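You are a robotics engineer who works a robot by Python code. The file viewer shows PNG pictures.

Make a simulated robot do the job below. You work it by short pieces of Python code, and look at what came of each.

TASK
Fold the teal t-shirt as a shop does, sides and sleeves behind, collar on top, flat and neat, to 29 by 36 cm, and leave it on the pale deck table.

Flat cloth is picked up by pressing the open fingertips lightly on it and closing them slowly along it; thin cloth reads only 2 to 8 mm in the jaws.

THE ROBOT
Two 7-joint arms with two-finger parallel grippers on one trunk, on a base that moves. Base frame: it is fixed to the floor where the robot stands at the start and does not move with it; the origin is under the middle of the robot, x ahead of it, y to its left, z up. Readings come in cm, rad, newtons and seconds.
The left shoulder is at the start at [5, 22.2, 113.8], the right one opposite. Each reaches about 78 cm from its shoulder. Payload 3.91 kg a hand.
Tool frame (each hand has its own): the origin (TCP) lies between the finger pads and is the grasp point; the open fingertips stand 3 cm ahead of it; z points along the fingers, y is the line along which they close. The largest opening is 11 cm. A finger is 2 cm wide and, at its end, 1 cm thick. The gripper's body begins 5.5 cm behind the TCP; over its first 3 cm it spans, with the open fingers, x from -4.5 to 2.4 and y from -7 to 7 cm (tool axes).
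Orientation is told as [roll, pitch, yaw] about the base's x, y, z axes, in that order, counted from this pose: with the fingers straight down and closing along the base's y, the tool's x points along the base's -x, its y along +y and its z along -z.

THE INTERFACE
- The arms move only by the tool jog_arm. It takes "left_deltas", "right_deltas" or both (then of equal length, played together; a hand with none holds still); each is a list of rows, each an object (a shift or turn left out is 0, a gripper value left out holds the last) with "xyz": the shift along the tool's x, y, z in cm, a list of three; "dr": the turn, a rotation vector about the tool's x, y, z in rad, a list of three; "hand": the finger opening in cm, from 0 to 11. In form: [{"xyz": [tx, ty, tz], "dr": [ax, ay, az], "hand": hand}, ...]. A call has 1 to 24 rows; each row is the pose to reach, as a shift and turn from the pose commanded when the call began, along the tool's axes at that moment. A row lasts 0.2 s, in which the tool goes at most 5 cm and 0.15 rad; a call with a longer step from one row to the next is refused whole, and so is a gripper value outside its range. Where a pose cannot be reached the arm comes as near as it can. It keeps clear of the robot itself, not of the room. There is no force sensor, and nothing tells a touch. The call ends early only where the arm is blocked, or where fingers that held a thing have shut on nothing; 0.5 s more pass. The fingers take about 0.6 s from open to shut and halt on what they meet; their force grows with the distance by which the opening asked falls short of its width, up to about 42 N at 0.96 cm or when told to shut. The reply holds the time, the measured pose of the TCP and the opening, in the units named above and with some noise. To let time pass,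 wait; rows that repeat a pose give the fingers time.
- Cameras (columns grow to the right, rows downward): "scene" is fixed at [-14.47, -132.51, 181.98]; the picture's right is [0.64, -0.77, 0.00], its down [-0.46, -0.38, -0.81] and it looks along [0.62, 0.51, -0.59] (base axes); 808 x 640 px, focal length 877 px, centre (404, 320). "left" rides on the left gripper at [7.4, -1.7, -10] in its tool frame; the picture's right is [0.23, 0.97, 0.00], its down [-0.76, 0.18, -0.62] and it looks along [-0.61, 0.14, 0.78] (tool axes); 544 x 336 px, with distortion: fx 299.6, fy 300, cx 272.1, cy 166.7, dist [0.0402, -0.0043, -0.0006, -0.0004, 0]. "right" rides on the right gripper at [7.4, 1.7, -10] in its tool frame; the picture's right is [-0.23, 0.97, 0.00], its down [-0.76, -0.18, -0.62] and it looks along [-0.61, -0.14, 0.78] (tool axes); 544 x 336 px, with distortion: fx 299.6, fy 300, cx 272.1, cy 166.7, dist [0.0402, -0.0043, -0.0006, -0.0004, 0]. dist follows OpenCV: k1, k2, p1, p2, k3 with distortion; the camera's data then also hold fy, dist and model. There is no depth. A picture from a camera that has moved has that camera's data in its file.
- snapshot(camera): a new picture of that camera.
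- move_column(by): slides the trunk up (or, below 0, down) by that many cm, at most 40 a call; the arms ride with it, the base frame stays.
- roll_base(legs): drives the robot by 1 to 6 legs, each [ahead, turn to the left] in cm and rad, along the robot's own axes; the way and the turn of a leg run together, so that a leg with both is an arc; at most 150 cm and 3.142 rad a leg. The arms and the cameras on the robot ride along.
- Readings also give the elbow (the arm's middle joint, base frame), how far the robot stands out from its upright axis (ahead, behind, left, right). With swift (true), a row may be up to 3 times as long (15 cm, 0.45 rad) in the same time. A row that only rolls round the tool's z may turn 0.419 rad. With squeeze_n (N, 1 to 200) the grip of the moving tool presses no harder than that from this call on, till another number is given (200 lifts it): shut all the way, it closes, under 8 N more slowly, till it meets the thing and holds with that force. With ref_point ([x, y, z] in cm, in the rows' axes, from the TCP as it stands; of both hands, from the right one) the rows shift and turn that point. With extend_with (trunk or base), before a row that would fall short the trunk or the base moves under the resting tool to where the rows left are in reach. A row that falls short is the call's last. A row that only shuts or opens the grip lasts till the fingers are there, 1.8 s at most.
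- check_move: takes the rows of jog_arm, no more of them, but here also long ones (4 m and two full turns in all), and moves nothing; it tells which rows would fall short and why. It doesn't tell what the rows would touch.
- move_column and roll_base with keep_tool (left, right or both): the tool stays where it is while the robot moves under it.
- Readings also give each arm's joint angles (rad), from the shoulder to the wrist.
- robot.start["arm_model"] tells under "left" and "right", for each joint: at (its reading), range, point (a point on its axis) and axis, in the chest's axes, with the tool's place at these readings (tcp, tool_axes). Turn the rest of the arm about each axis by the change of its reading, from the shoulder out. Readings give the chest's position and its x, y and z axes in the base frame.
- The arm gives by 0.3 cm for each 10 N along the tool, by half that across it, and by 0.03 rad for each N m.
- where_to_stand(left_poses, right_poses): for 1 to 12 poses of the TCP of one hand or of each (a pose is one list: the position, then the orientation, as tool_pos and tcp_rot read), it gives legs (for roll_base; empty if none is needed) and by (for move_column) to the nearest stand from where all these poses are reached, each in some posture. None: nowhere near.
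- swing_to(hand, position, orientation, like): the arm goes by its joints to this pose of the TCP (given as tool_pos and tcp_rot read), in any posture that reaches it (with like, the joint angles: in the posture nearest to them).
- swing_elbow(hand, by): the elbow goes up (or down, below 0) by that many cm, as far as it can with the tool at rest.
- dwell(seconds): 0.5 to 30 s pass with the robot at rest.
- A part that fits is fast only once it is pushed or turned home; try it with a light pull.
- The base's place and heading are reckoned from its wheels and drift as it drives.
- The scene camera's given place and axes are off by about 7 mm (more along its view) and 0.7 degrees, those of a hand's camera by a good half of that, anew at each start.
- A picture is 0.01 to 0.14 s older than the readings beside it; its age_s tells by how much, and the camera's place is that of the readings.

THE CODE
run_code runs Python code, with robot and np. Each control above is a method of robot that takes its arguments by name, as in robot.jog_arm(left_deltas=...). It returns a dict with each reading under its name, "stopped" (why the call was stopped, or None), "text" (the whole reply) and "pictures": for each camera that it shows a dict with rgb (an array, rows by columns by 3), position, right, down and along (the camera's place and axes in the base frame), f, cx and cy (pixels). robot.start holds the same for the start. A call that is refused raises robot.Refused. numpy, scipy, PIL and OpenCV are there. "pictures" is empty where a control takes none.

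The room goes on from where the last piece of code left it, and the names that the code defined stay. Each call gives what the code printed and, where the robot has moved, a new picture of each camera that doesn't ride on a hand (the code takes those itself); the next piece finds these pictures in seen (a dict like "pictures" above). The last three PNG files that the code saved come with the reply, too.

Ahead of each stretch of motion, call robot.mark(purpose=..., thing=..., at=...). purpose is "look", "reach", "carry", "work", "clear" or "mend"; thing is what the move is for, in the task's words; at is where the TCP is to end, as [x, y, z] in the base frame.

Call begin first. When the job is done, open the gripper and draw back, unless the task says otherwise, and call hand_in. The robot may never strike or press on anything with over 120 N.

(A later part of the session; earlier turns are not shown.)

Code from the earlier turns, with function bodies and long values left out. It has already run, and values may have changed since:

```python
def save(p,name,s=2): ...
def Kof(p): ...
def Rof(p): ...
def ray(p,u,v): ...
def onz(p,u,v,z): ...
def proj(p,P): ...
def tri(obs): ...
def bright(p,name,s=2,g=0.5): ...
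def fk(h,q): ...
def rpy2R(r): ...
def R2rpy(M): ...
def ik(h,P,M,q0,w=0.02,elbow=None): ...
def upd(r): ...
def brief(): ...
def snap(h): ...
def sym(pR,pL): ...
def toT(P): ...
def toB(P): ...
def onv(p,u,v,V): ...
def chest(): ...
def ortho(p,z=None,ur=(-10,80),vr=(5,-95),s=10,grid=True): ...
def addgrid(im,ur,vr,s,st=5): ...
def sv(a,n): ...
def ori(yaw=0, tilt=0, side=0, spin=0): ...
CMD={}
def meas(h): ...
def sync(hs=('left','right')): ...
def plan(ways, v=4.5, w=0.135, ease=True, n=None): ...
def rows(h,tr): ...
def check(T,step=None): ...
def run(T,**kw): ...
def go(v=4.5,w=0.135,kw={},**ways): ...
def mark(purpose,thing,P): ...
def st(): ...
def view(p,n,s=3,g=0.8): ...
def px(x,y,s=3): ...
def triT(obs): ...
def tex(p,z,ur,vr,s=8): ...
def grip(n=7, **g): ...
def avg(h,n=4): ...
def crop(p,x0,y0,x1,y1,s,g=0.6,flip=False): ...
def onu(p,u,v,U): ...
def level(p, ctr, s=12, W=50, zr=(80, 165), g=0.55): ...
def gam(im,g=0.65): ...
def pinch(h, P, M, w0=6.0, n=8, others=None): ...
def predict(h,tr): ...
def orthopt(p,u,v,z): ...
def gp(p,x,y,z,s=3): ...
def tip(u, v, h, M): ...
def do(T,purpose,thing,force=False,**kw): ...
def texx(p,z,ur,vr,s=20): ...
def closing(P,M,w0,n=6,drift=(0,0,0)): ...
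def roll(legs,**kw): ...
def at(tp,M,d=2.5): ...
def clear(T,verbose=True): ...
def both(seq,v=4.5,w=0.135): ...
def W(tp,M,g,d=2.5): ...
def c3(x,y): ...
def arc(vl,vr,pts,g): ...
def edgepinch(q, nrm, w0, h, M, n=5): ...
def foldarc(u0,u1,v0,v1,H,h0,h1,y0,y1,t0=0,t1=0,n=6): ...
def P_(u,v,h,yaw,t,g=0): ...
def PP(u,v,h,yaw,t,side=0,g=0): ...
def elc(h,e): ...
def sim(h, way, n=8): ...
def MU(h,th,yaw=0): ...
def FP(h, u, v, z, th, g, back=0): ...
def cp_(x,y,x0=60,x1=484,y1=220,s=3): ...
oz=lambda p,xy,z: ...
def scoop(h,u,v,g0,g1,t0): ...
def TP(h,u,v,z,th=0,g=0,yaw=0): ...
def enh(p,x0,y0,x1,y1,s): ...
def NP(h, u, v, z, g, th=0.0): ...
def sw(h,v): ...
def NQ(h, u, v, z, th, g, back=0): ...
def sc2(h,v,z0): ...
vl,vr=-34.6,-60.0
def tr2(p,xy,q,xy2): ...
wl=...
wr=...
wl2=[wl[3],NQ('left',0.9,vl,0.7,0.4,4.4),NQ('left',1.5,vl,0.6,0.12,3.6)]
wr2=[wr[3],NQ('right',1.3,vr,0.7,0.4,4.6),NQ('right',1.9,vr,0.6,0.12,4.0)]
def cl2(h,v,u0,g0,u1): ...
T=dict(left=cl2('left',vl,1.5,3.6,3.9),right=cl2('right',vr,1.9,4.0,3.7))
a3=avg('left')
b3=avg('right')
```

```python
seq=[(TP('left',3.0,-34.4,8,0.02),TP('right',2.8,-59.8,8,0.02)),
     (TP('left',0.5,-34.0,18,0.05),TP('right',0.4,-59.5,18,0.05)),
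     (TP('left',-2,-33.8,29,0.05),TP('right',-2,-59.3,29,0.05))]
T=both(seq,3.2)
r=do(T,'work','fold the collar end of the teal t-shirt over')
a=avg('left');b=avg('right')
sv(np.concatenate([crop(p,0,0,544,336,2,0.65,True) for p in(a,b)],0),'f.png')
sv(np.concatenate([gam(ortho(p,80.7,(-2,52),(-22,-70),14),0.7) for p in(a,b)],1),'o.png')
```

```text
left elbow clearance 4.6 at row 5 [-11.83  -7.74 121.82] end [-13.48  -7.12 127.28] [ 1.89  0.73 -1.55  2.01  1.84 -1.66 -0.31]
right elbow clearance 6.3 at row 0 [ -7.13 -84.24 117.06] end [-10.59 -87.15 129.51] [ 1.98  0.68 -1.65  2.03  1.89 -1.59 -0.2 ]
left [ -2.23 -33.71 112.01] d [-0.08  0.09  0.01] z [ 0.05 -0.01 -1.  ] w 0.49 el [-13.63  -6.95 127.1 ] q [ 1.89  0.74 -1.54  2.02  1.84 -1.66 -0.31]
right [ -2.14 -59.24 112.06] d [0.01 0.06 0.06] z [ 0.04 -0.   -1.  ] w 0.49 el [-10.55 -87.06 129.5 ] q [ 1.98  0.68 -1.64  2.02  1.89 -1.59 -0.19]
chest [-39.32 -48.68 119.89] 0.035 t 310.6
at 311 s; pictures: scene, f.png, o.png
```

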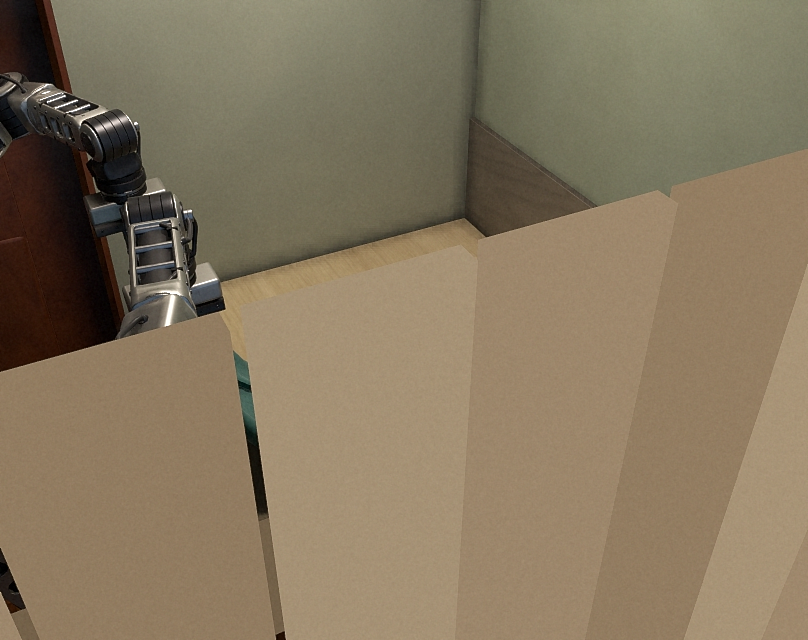

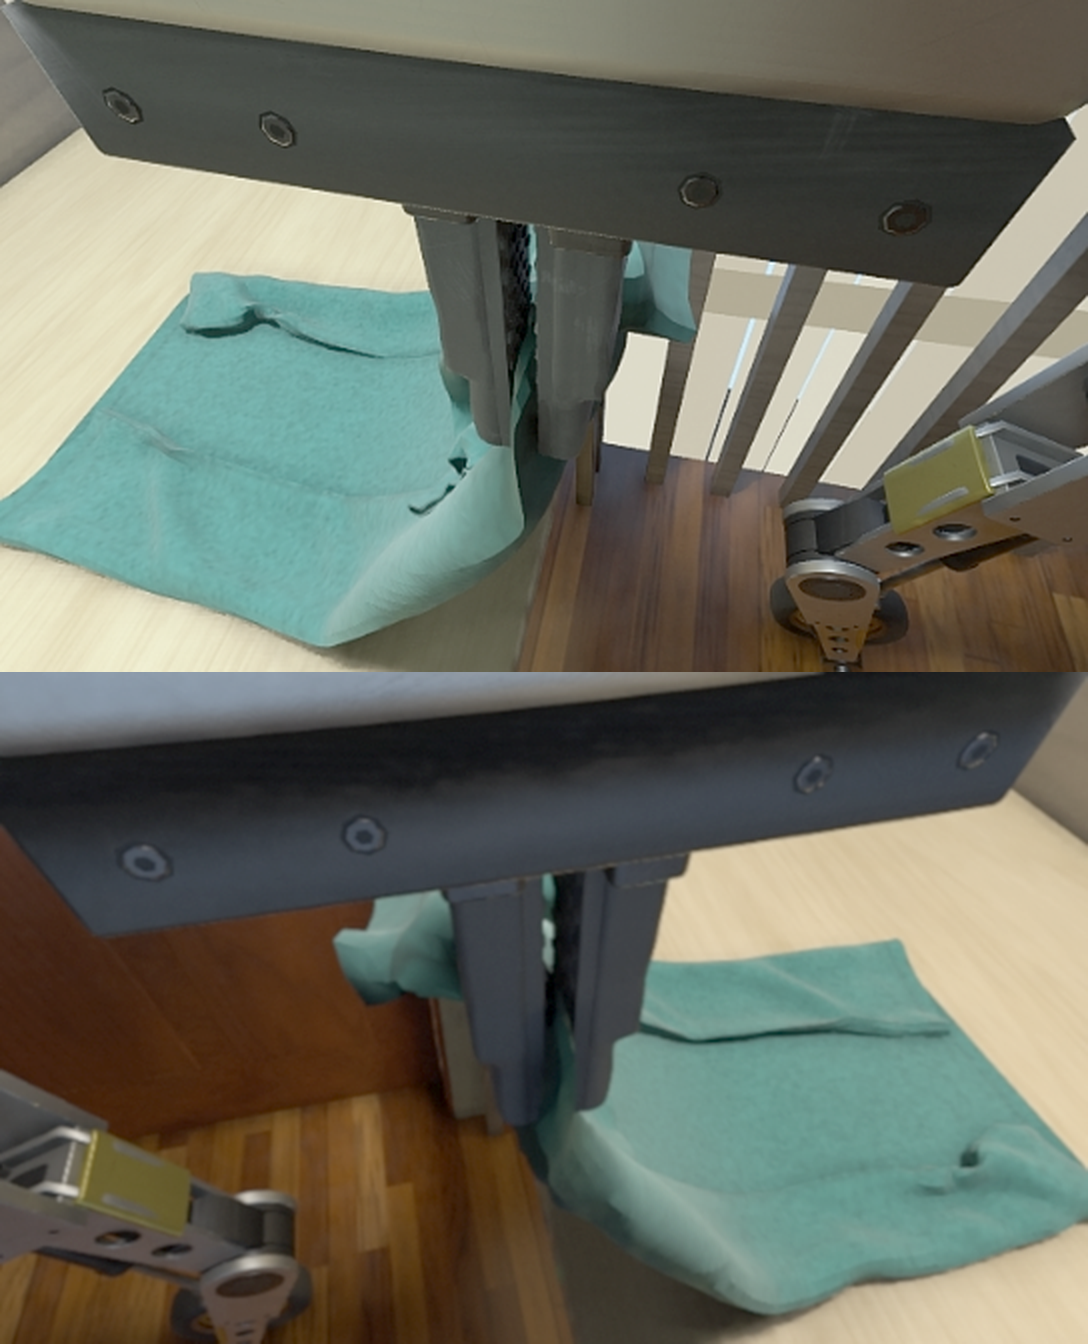

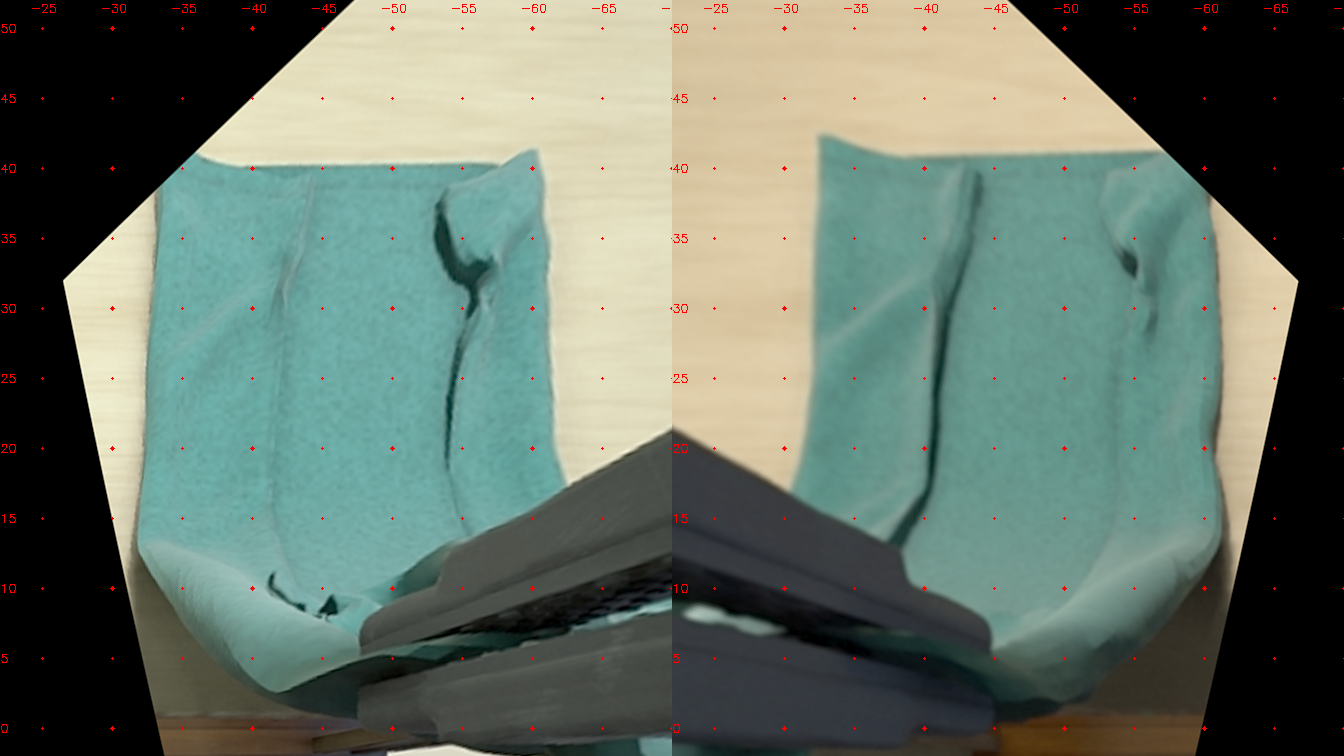

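```python
seq=[(TP('left',-6.0,-33.8,30.2,0.08),TP('right',-6.0,-59.3,30.2,0.08)),
     (TP('left',0,-33.85,30,0.04),TP('right',0,-59.35,30,0.04)),
     (TP('left',6,-33.9,28.2,0.0),TP('right',6,-59.4,28.2,0.0))]
T=both(seq,[2.2,2.8,2.8])
r=do(T,'work','fold the collar end of the teal t-shirt over')
a=avg('left');b=avg('right')
sv(np.concatenate([crop(p,0,0,544,260,2,0.65,True) for p in(a,b)],0),'f.png')
sv(np.concatenate([gam(ortho(p,80.7,(-2,46),(-22,-70),14),0.7) for p in(a,b)],1),'o.png')
```

```text
left elbow clearance 5.3 at row 0 [-13.97  -6.66 127.5 ] end [-10.61 -10.59 126.49] [ 1.83  0.59 -1.59  1.63  1.79 -1.68 -0.55]
right elbow clearance 17.4 at row 7 [ -8.38 -84.36 128.26] end [ -8.38 -84.36 128.26] [ 1.91  0.58 -1.68  1.66  1.86 -1.62 -0.46]
left [  5.93 -33.85 111.19] d [-0.07  0.05 -0.01] z [ 0. -0. -1.] w 0.49 el [-10.7  -10.44 126.4 ] q [ 1.83  0.59 -1.58  1.64  1.79 -1.68 -0.54]
right [  6.03 -59.4  111.21] d [0.03 0.   0.01] z [ 0. -0. -1.] w 0.49 el [ -8.4  -84.31 128.5 ] q [ 1.91  0.57 -1.69  1.66  1.86 -1.61 -0.45]
chest [-39.33 -48.67 119.97] 0.035 t 313.3
at 315 s; pictures: scene, f.png, o.png
```

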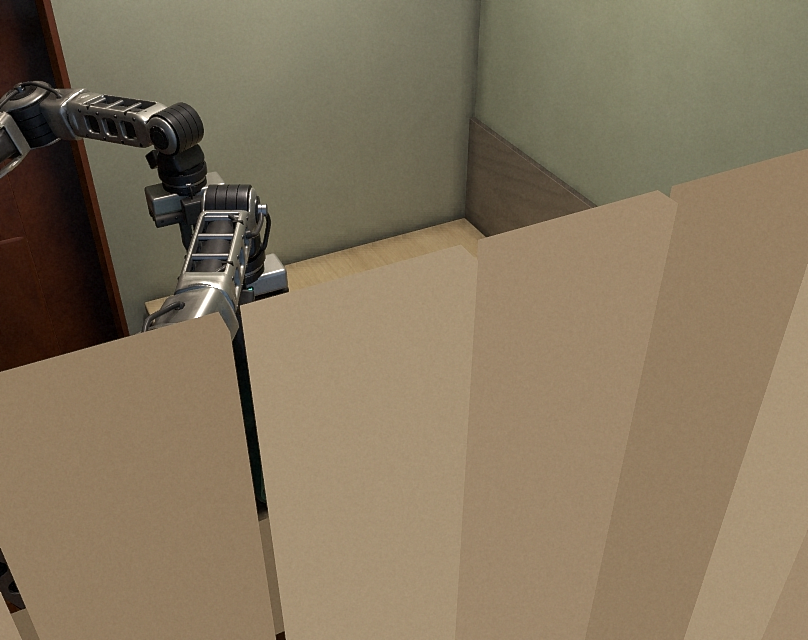

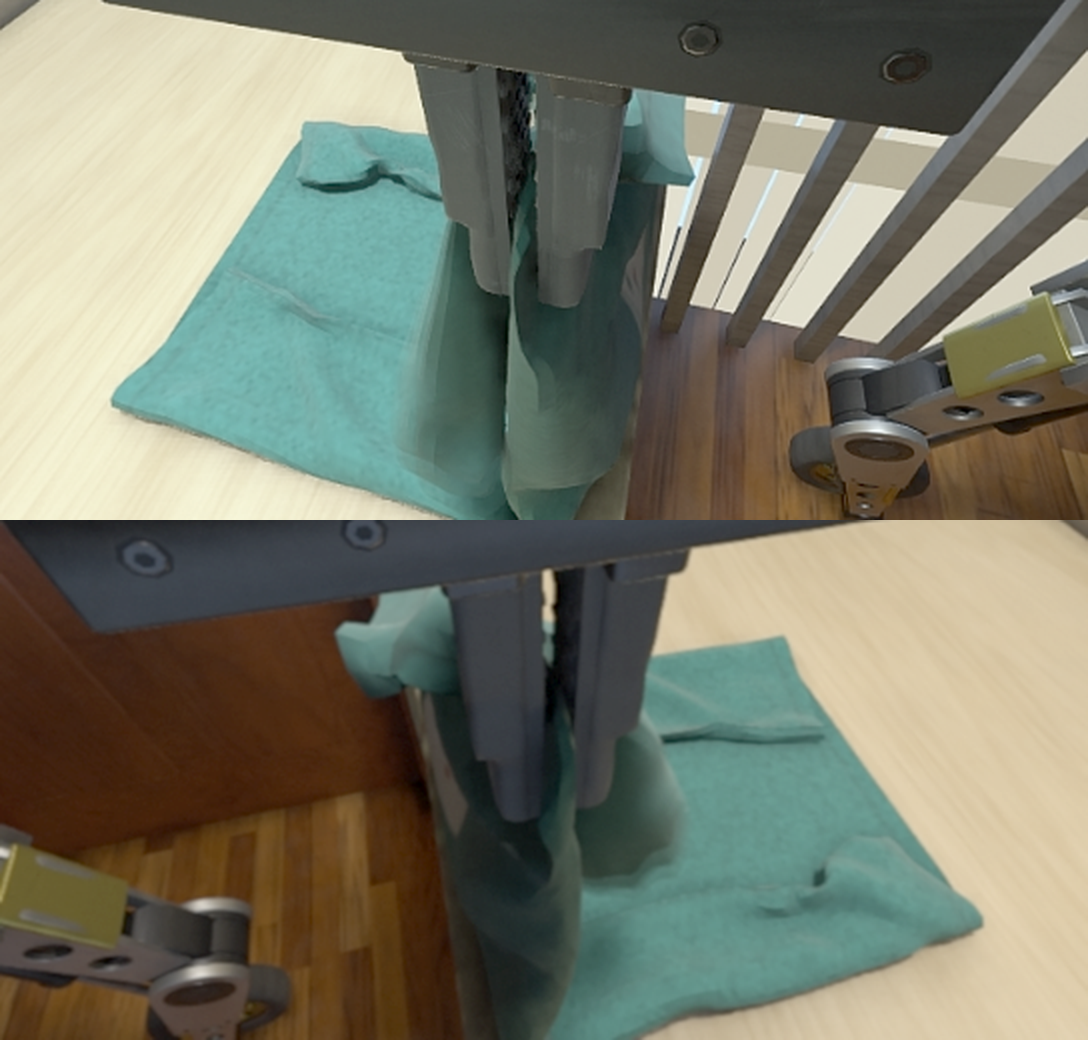

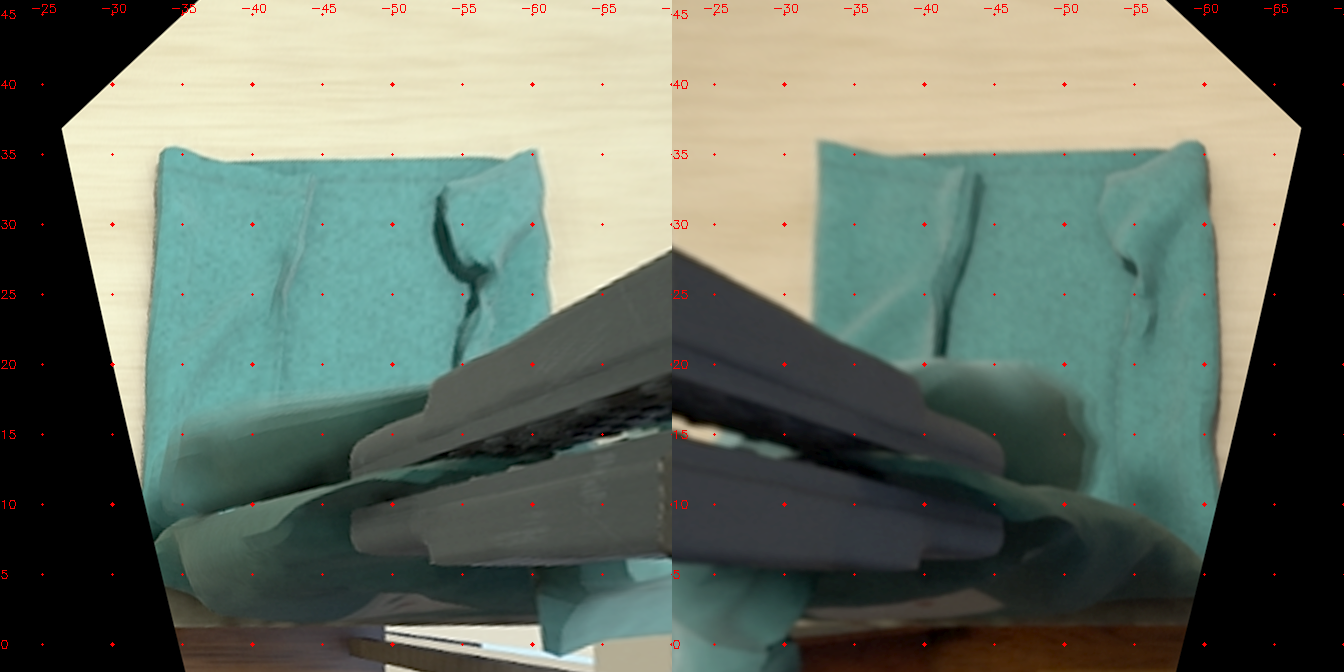

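```python
a=snap('left');b=snap('right')
sv(np.concatenate([crop(p,60,0,484,220,3,0.55,True) for p in(a,b)],0),'f.png')
```

```text
at 316 s; pictures: f.png
```

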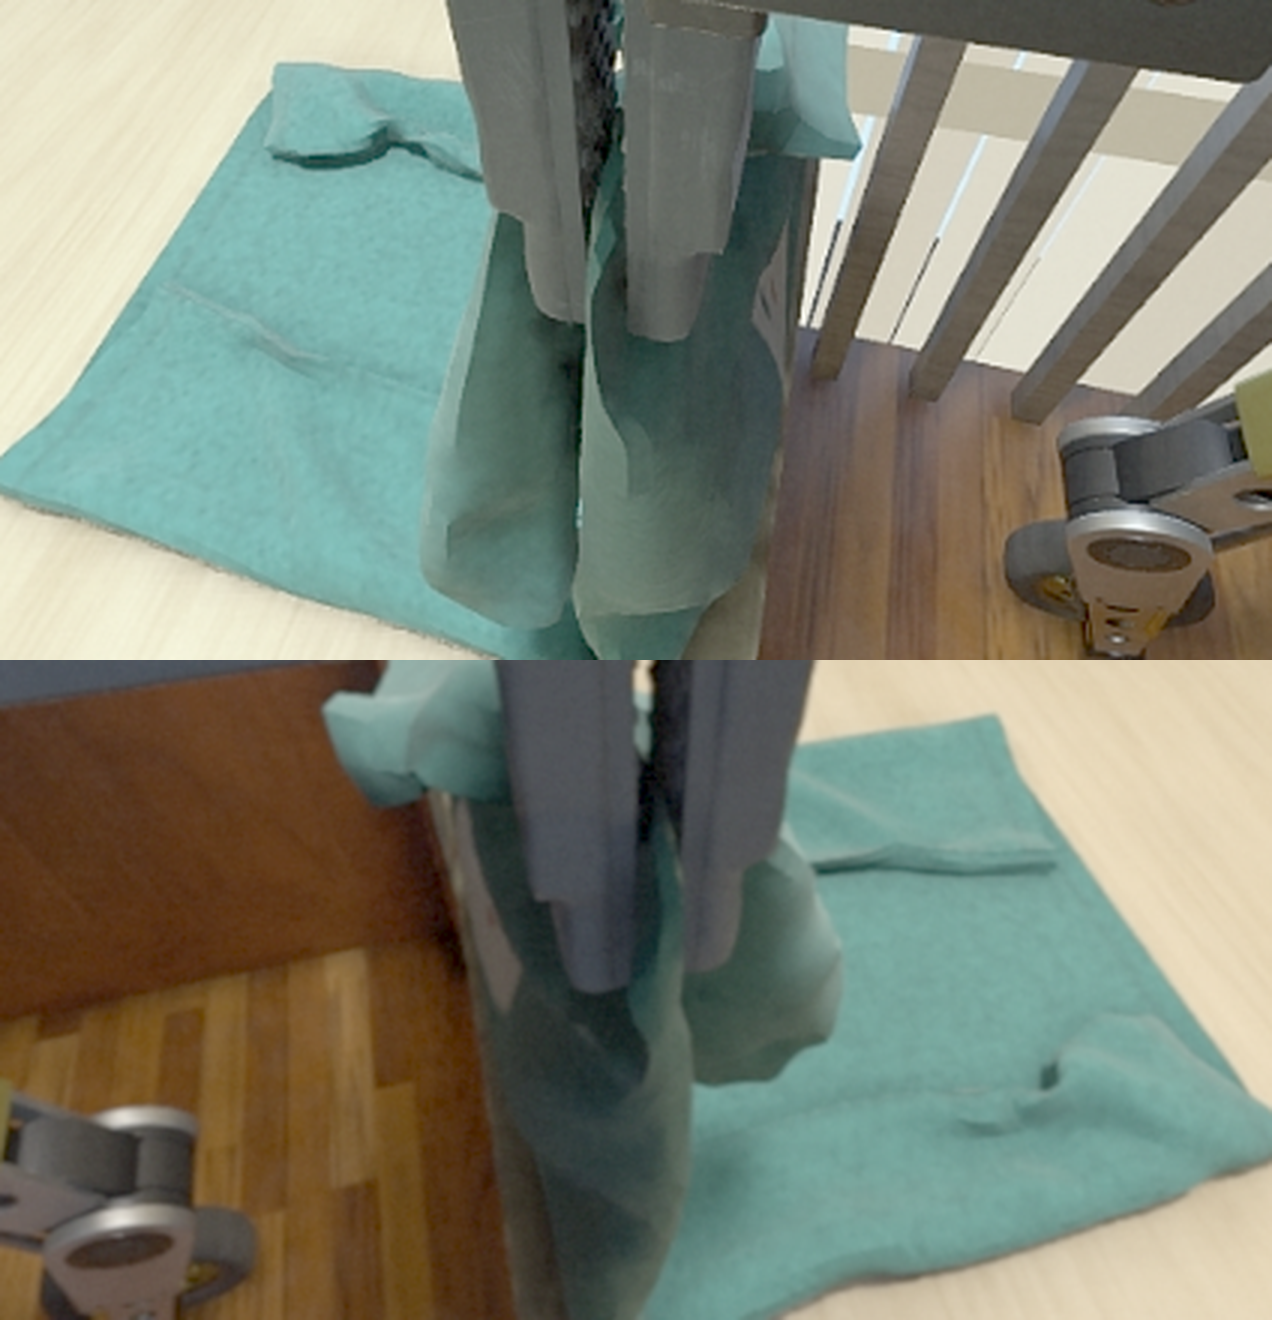

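```python
print(toT(a['position']),toT(b['position']))
for nm,p,xy in[('L c1',a,(425,580)),('L c2',a,(555,625)),('L mid',a,(445,420)),('L top',a,(495,210)),('L fold',a,(580,600)),('L belly',a,(785,400)),('R c1',b,(835,1030-660)),('R c2',b,(700,1085-660)),('R top',b,(790,840-660))]:
    print(nm,[oz(p,cp_(*xy),80+h)[:2] for h in(3,6,10,15,20)])
a=avg('left',6);b=avg('right',6)
sv(np.concatenate([enh(a,190,0,380,200,4),enh(b,170,0,360,200,4)],1),'z.png')
```

```text
[  4.22 -26.48 121.15] [  4.16 -66.59 121.19]
L c1 [array([ 14.44, -33.68]), array([ 13.64, -33.11]), array([ 12.57, -32.36]), array([ 11.23, -31.41]), array([  9.89, -30.47])]
L c2 [array([  9.02, -33.33]), array([  8.65, -32.79]), array([  8.14, -32.07]), array([  7.51, -31.18]), array([  6.88, -30.28])]
L mid [array([ 16.04, -39.94]), array([ 15.11, -38.88]), array([ 13.87, -37.47]), array([ 12.33, -35.71]), array([ 10.78, -33.94])]
L top [array([ 17.61, -51.15]), array([ 16.56, -49.21]), array([ 15.15, -46.62]), array([ 13.4 , -43.39]), array([ 11.64, -40.16])]
L fold [array([  8.33, -34.38]), array([  8.01, -33.76]), array([  7.58, -32.93]), array([  7.04, -31.89]), array([  6.5 , -30.86])]
L belly [array([  1.63, -44.31]), array([  1.84, -42.91]), array([  2.11, -41.04]), array([  2.45, -38.7 ]), array([  2.79, -36.37])]
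R c1 [array([ 17.4 , -51.17]), array([ 16.36, -52.38]), array([ 14.97, -54.  ]), array([ 13.24, -56.02]), array([ 11.5 , -58.04])]
R c2 [array([ 10.69, -52.23]), array([ 10.17, -53.35]), array([  9.49, -54.86]), array([  8.64, -56.74]), array([  7.78, -58.62])]
R top [array([ 19.12, -40.43]), array([ 17.94, -42.49]), array([ 16.37, -45.23]), array([ 14.42, -48.65]), array([ 12.46, -52.08])]
at 316 s; pictures: z.png
```

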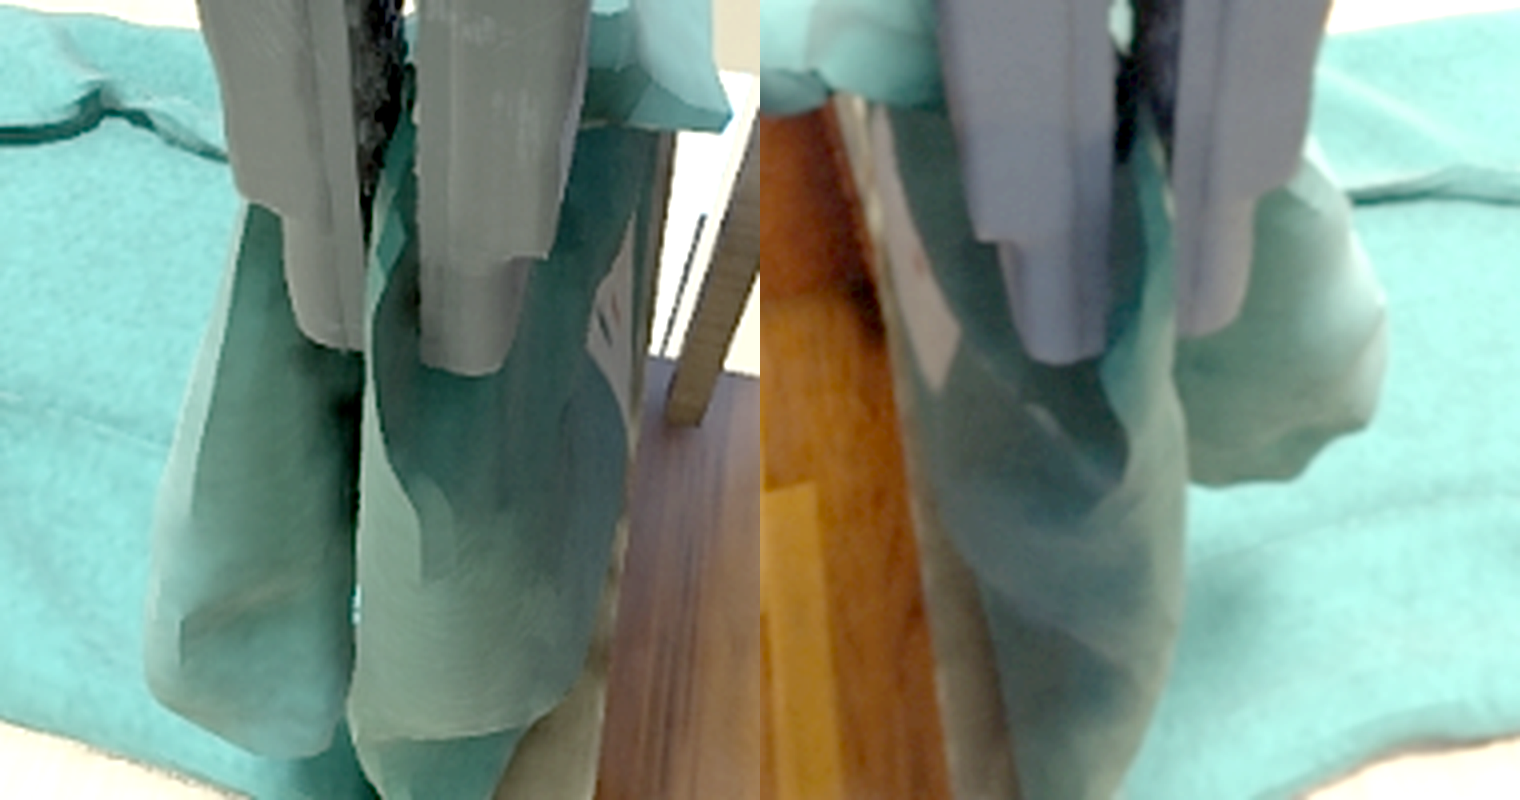

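```python
seq=[(TP('left',7.5,-39.0,26.8,0.0,0,-0.4),TP('right',7.5,-58.2,26.8,0.0,0,0.2))]
T=both(seq,1.6,0.1)
r=do(T,'work','fold the collar end of the teal t-shirt over')
import time; time.sleep(1.5)
a=avg('left',3);b=avg('right',3)
sv(np.concatenate([crop(p,60,0,484,220,3,0.55,True) for p in(a,b)],0),'f.png')
sv(np.concatenate([gam(ortho(p,86,(-2,32),(-24,-68),15),0.6) for p in(a,b)],1),'o.png')
```

```text
left elbow clearance 6.6 at row 0 [-10.35 -10.96 126.41] end [ -8.15 -14.93 125.78] [ 1.78  0.42 -1.58  1.51  1.76 -1.66 -0.91]
right elbow clearance 16.8 at row 5 [ -7.41 -82.89 127.55] end [ -7.41 -82.89 127.55] [ 1.87  0.52 -1.69  1.59  1.83 -1.6  -0.68]
left [  7.44 -38.99 109.85] d [-0.06  0.01  0.05] z [ 0. -0. -1.] w 0.47 el [ -8.25 -14.82 126.  ] q [ 1.79  0.43 -1.58  1.52  1.77 -1.66 -0.9 ]
right [  7.53 -58.18 109.87] d [0.03 0.02 0.07] z [-0. -0. -1.] w 0.49 el [ -7.32 -82.82 127.4 ] q [ 1.86  0.52 -1.68  1.59  1.82 -1.61 -0.67]
chest [-39.33 -48.69 119.94] 0.035 t 317.5
at 321 s; pictures: scene, f.png, o.png
```

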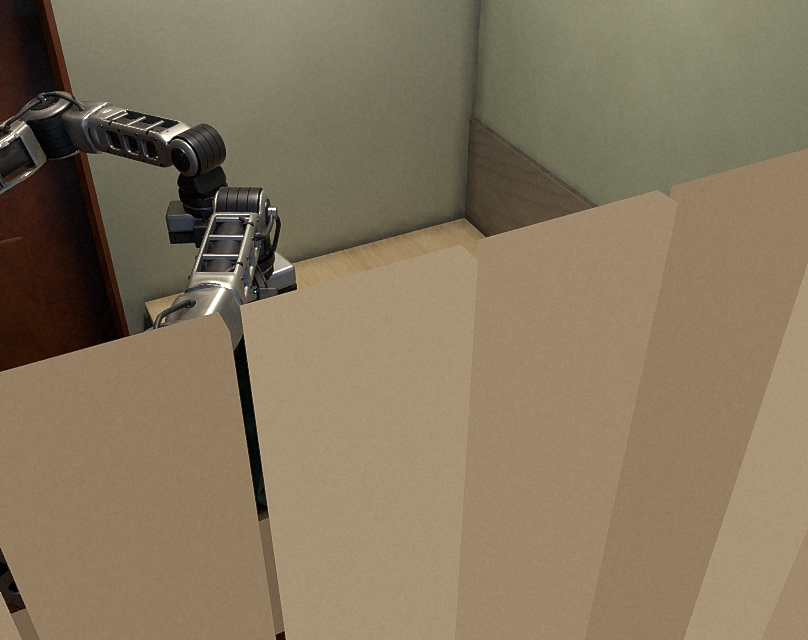

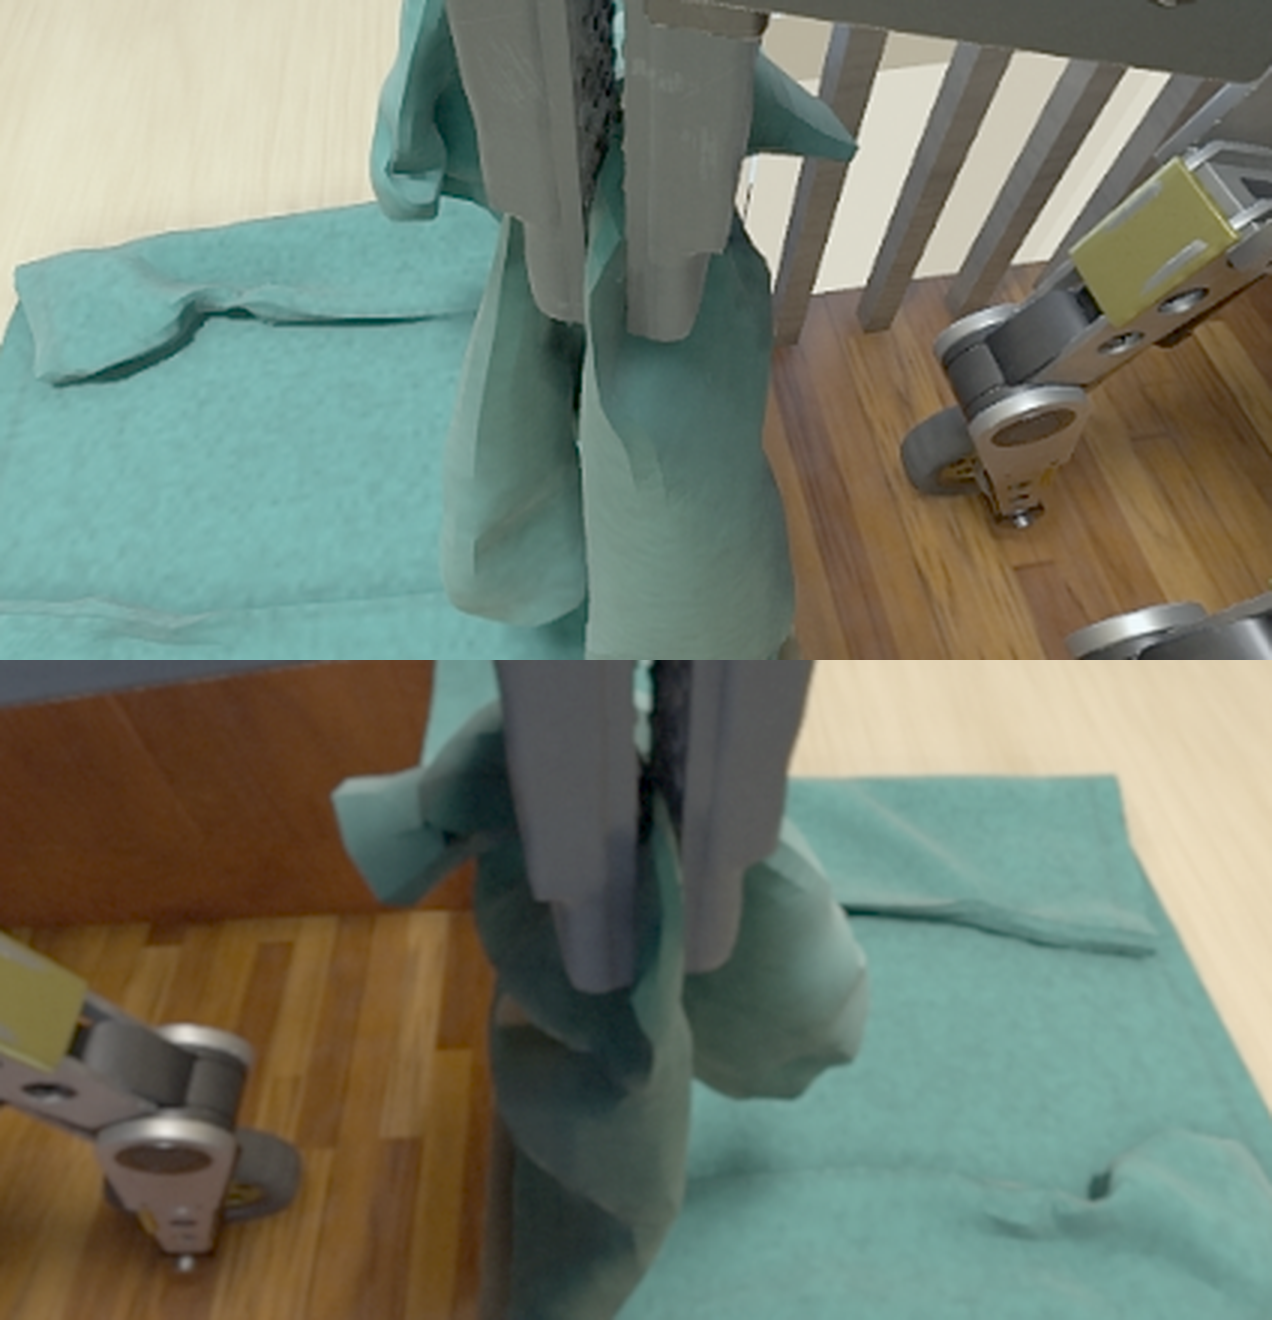

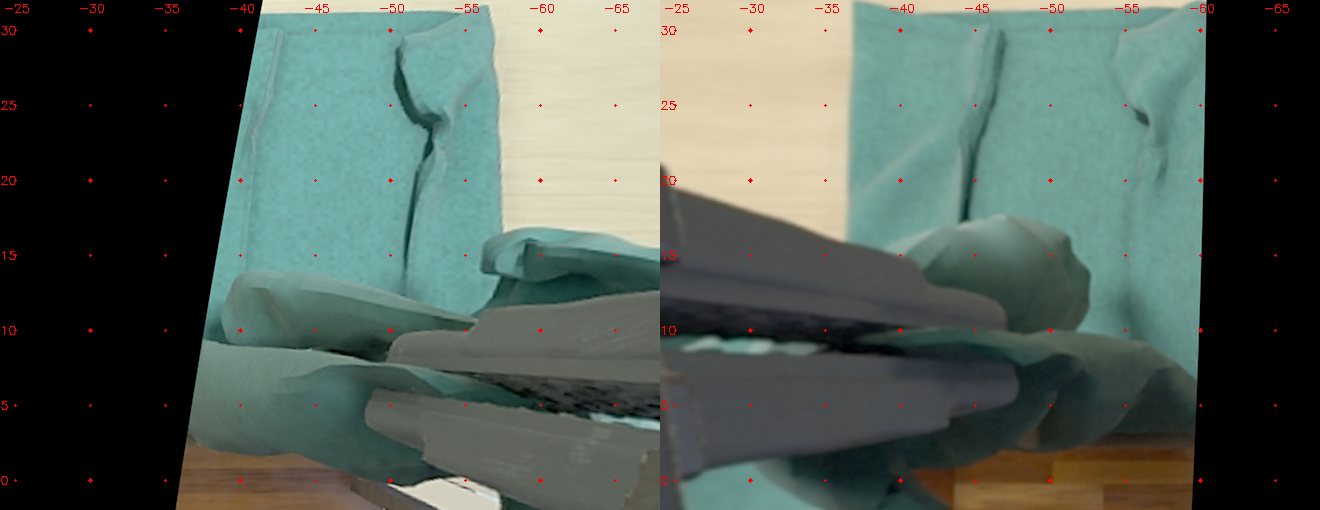

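```python
seq=[(TP('left',11.5,-37.4,22.9,0.0,0,-0.32),TP('right',11.5,-58.6,22.9,0.0,0,0.16)),
     (TP('left',15.6,-35.4,18.9,0.0,0,-0.18),TP('right',15.6,-59.1,18.9,0.0,0,0.09)),
     (TP('left',19.8,-33.8,14.8,0.0,0,-0.05),TP('right',19.8,-59.5,14.8,0.0,0,0.03))]
T=both(seq,2.2,0.1)
r=do(T,'work','fold the collar end of the teal t-shirt over')
a=avg('left',2);b=avg('right',2)
sv(np.concatenate([crop(p,0,0,544,240,2,0.55,True) for p in(a,b)],0),'f.png')
sv(np.concatenate([gam(ortho(p,81.5,(-2,40),(-24,-68),15),0.6) for p in(a,b)],1),'o.png')
```

```text
left elbow clearance 9.8 at row 0 [ -8.09 -15.03 125.63] end [ -5.82 -20.74 119.35] [ 1.56  0.22 -1.69  0.8   1.65 -1.48 -1.08]
right elbow clearance 12.8 at row 8 [ -4.23 -76.07 120.77] end [ -4.09 -75.33 120.31] [ 1.6   0.26 -1.77  0.89  1.71 -1.44 -0.95]
left [ 19.78 -33.77  97.86] d [-0.02  0.03  0.06] z [ 0.  0. -1.] w 0.47 el [ -5.81 -20.63 119.  ] q [ 1.55  0.22 -1.65  0.8   1.61 -1.49 -1.08]
right [ 19.76 -59.64  97.77] d [-0.04 -0.14 -0.03] z [ 0. -0. -1.] w 0.49 el [ -4.12 -75.41 120.2 ] q [ 1.59  0.26 -1.76  0.9   1.7  -1.45 -0.94]
chest [-39.33 -48.68 119.88] 0.035 t 323.8
at 324 s; pictures: scene, f.png, o.png
```

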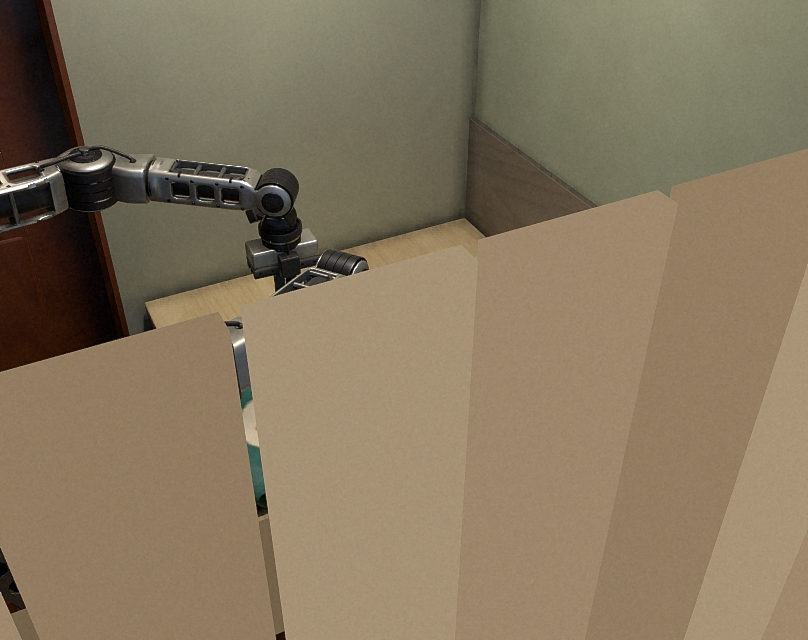

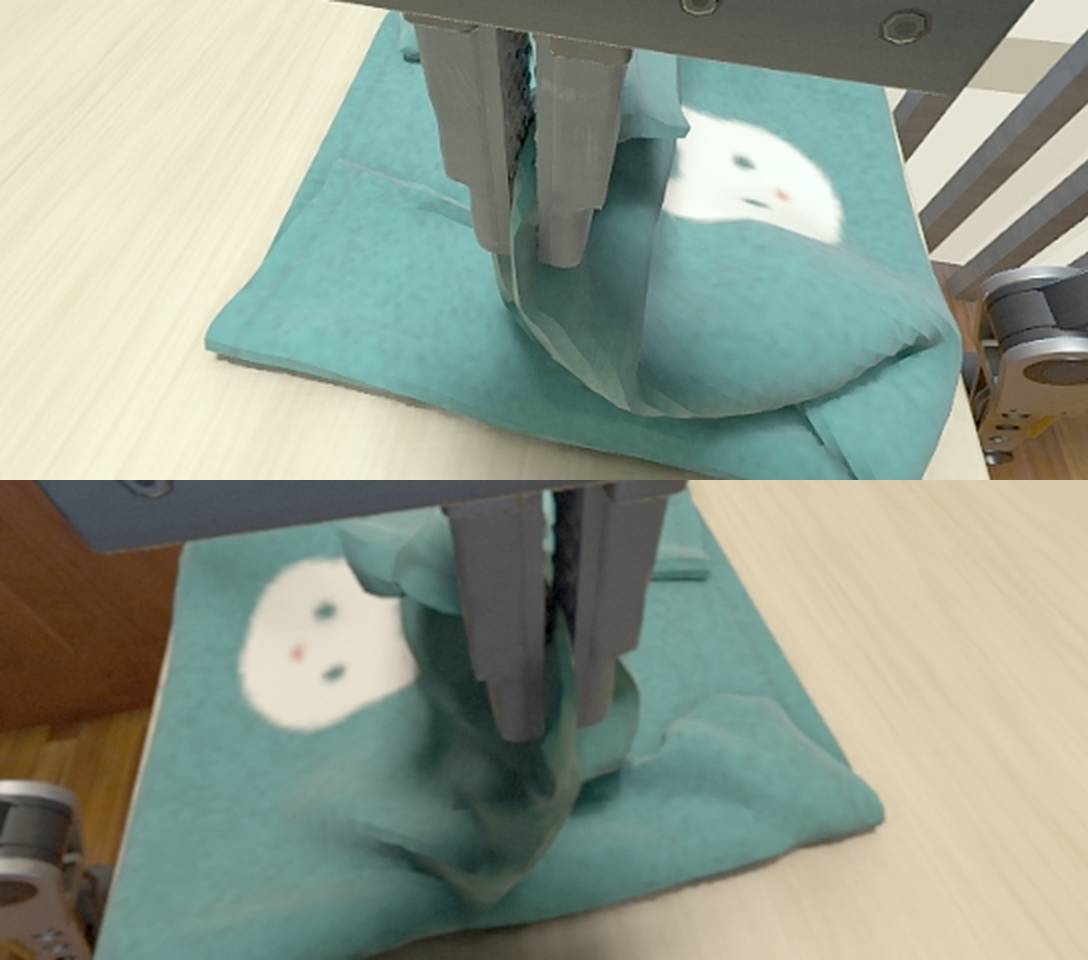

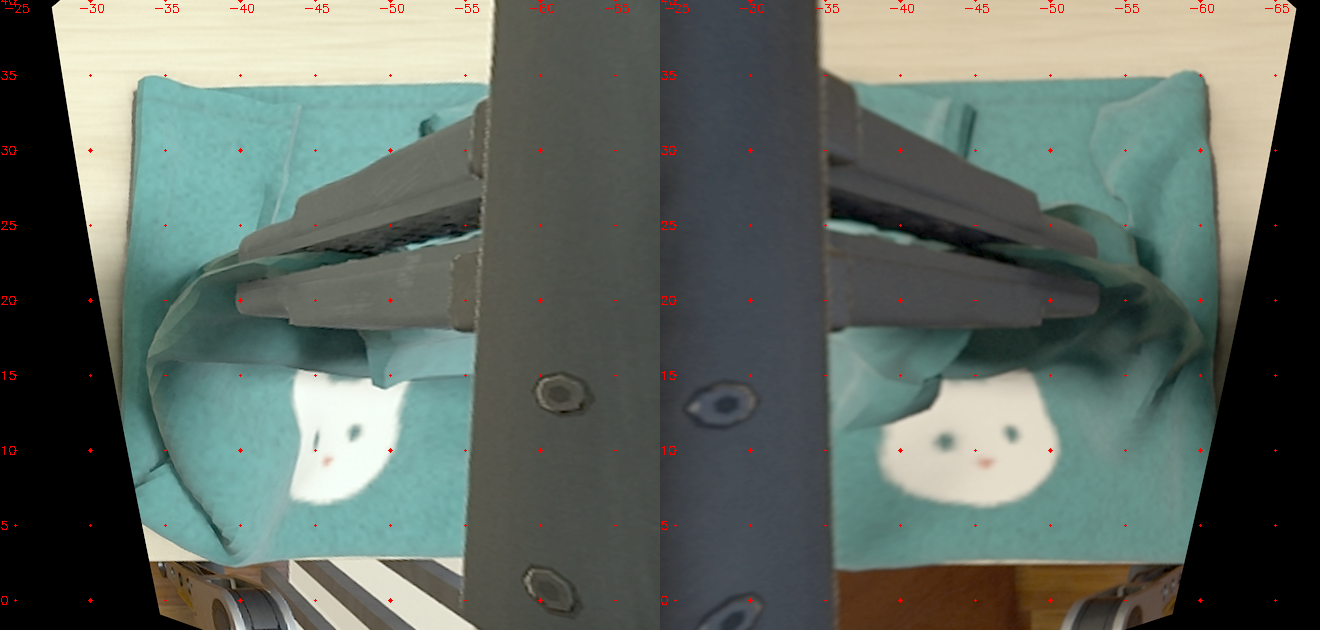

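```python
a=avg('left',6);b=avg('right',6)
sv(crop(a,0,0,330,220,4,0.8,True),'l.png'); sv(crop(b,214,0,544,240,4,0.7,True),'r.png')
print(toT(a['position']),toT(b['position']))
```

```text
[ 18.46 -26.38 107.75] [ 18.16 -66.87 107.8 ]
at 324 s; pictures: l.png, r.png
```

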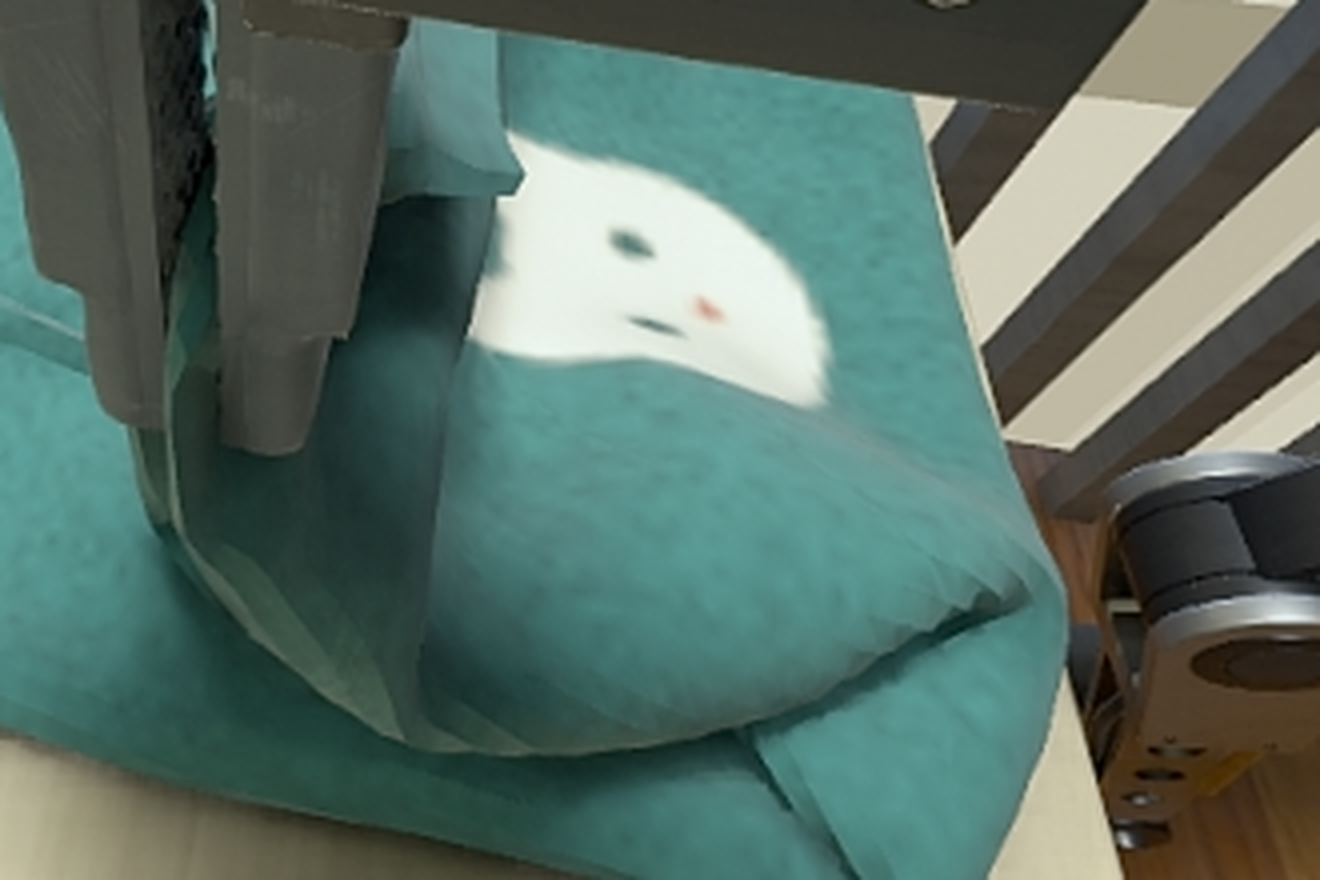

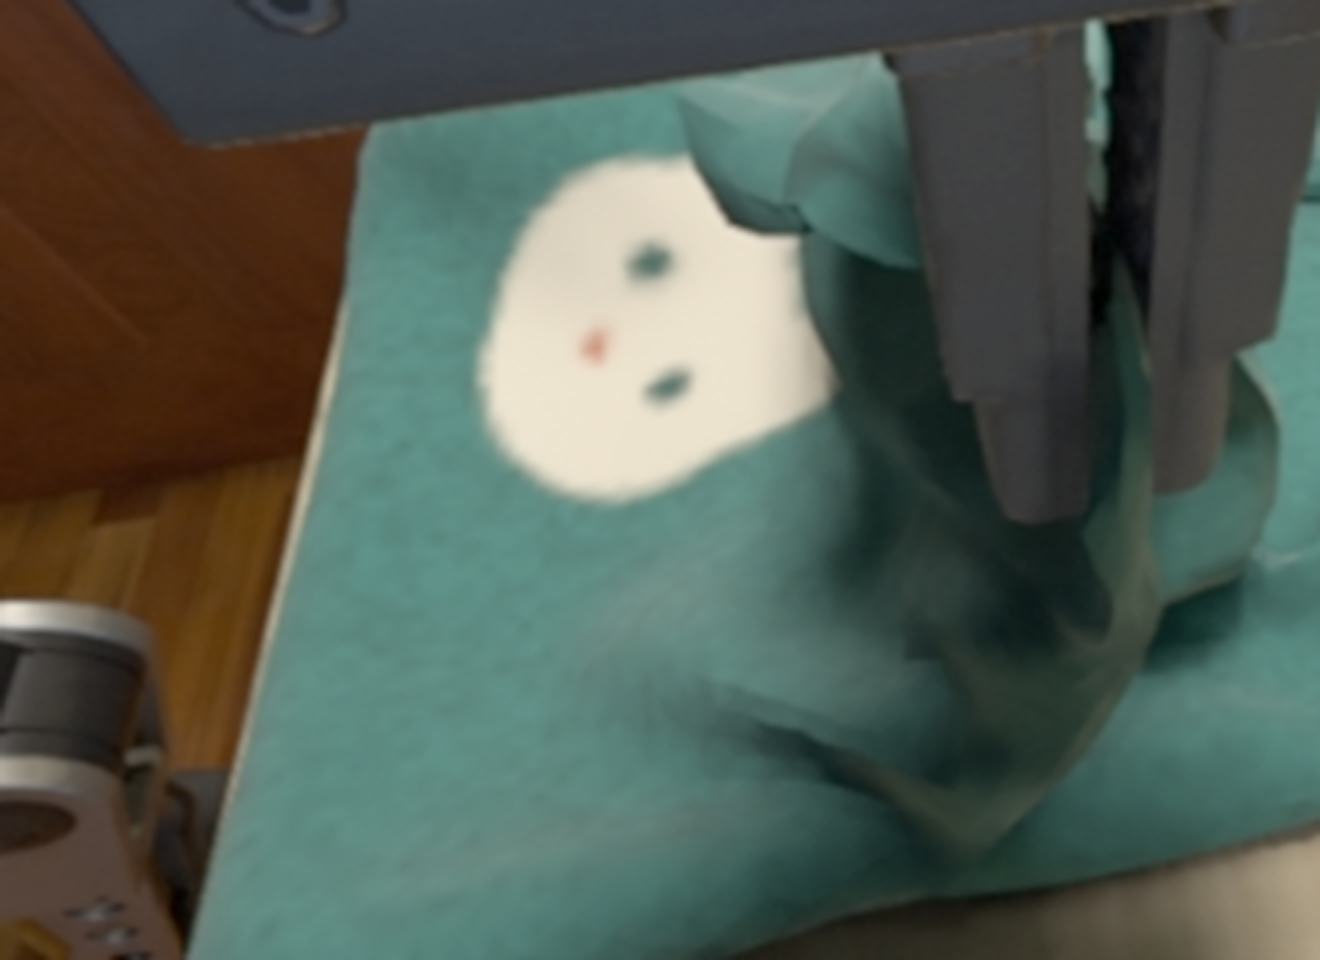

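```python
seq=[(TP('left',17.5,-33.3,20.5,0.0,0,0),TP('right',17.5,-59.1,20.5,0.0,0,0)),
     (TP('left',13.5,-33.1,25.0,0.0,0,0),TP('right',13.5,-58.9,25.0,0.0,0,0))]
T=both(seq,2.2,0.1)
r=do(T,'mend','left side of the teal t-shirt')
time.sleep(1.0)
a=avg('left',2);b=avg('right',2)
sv(np.concatenate([crop(p,60,0,484,220,3,0.55,True) for p in(a,b)],0),'f.png')
sv(np.concatenate([gam(ortho(p,81.5,(-2,40),(-24,-68),15),0.6) for p in(a,b)],1),'o.png')
```

```text
left elbow clearance 9.1 at row 7 [ -8.18 -14.24 124.24] end [ -8.18 -14.24 124.24] [ 1.73  0.45 -1.59  1.26  1.69 -1.66 -0.79]
right elbow clearance 12.9 at row 0 [ -4.14 -75.6  120.61] end [ -5.93 -80.22 125.91] [ 1.8   0.43 -1.7   1.3   1.78 -1.59 -0.67]
left [ 13.42 -33.03 108.09] d [-0.08  0.07  0.09] z [ 0. -0. -1.] w 0.47 el [ -8.36 -14.1  124.8 ] q [ 1.75  0.46 -1.63  1.28  1.72 -1.64 -0.78]
right [ 13.51 -58.95 108.09] d [ 0.01 -0.05  0.09] z [-0.01 -0.   -1.  ] w 0.49 el [ -5.93 -80.1  126.1 ] q [ 1.8   0.42 -1.71  1.29  1.78 -1.59 -0.67]
chest [-39.32 -48.68 119.98] 0.035 t 326.3
at 328 s; pictures: scene, f.png, o.png
```

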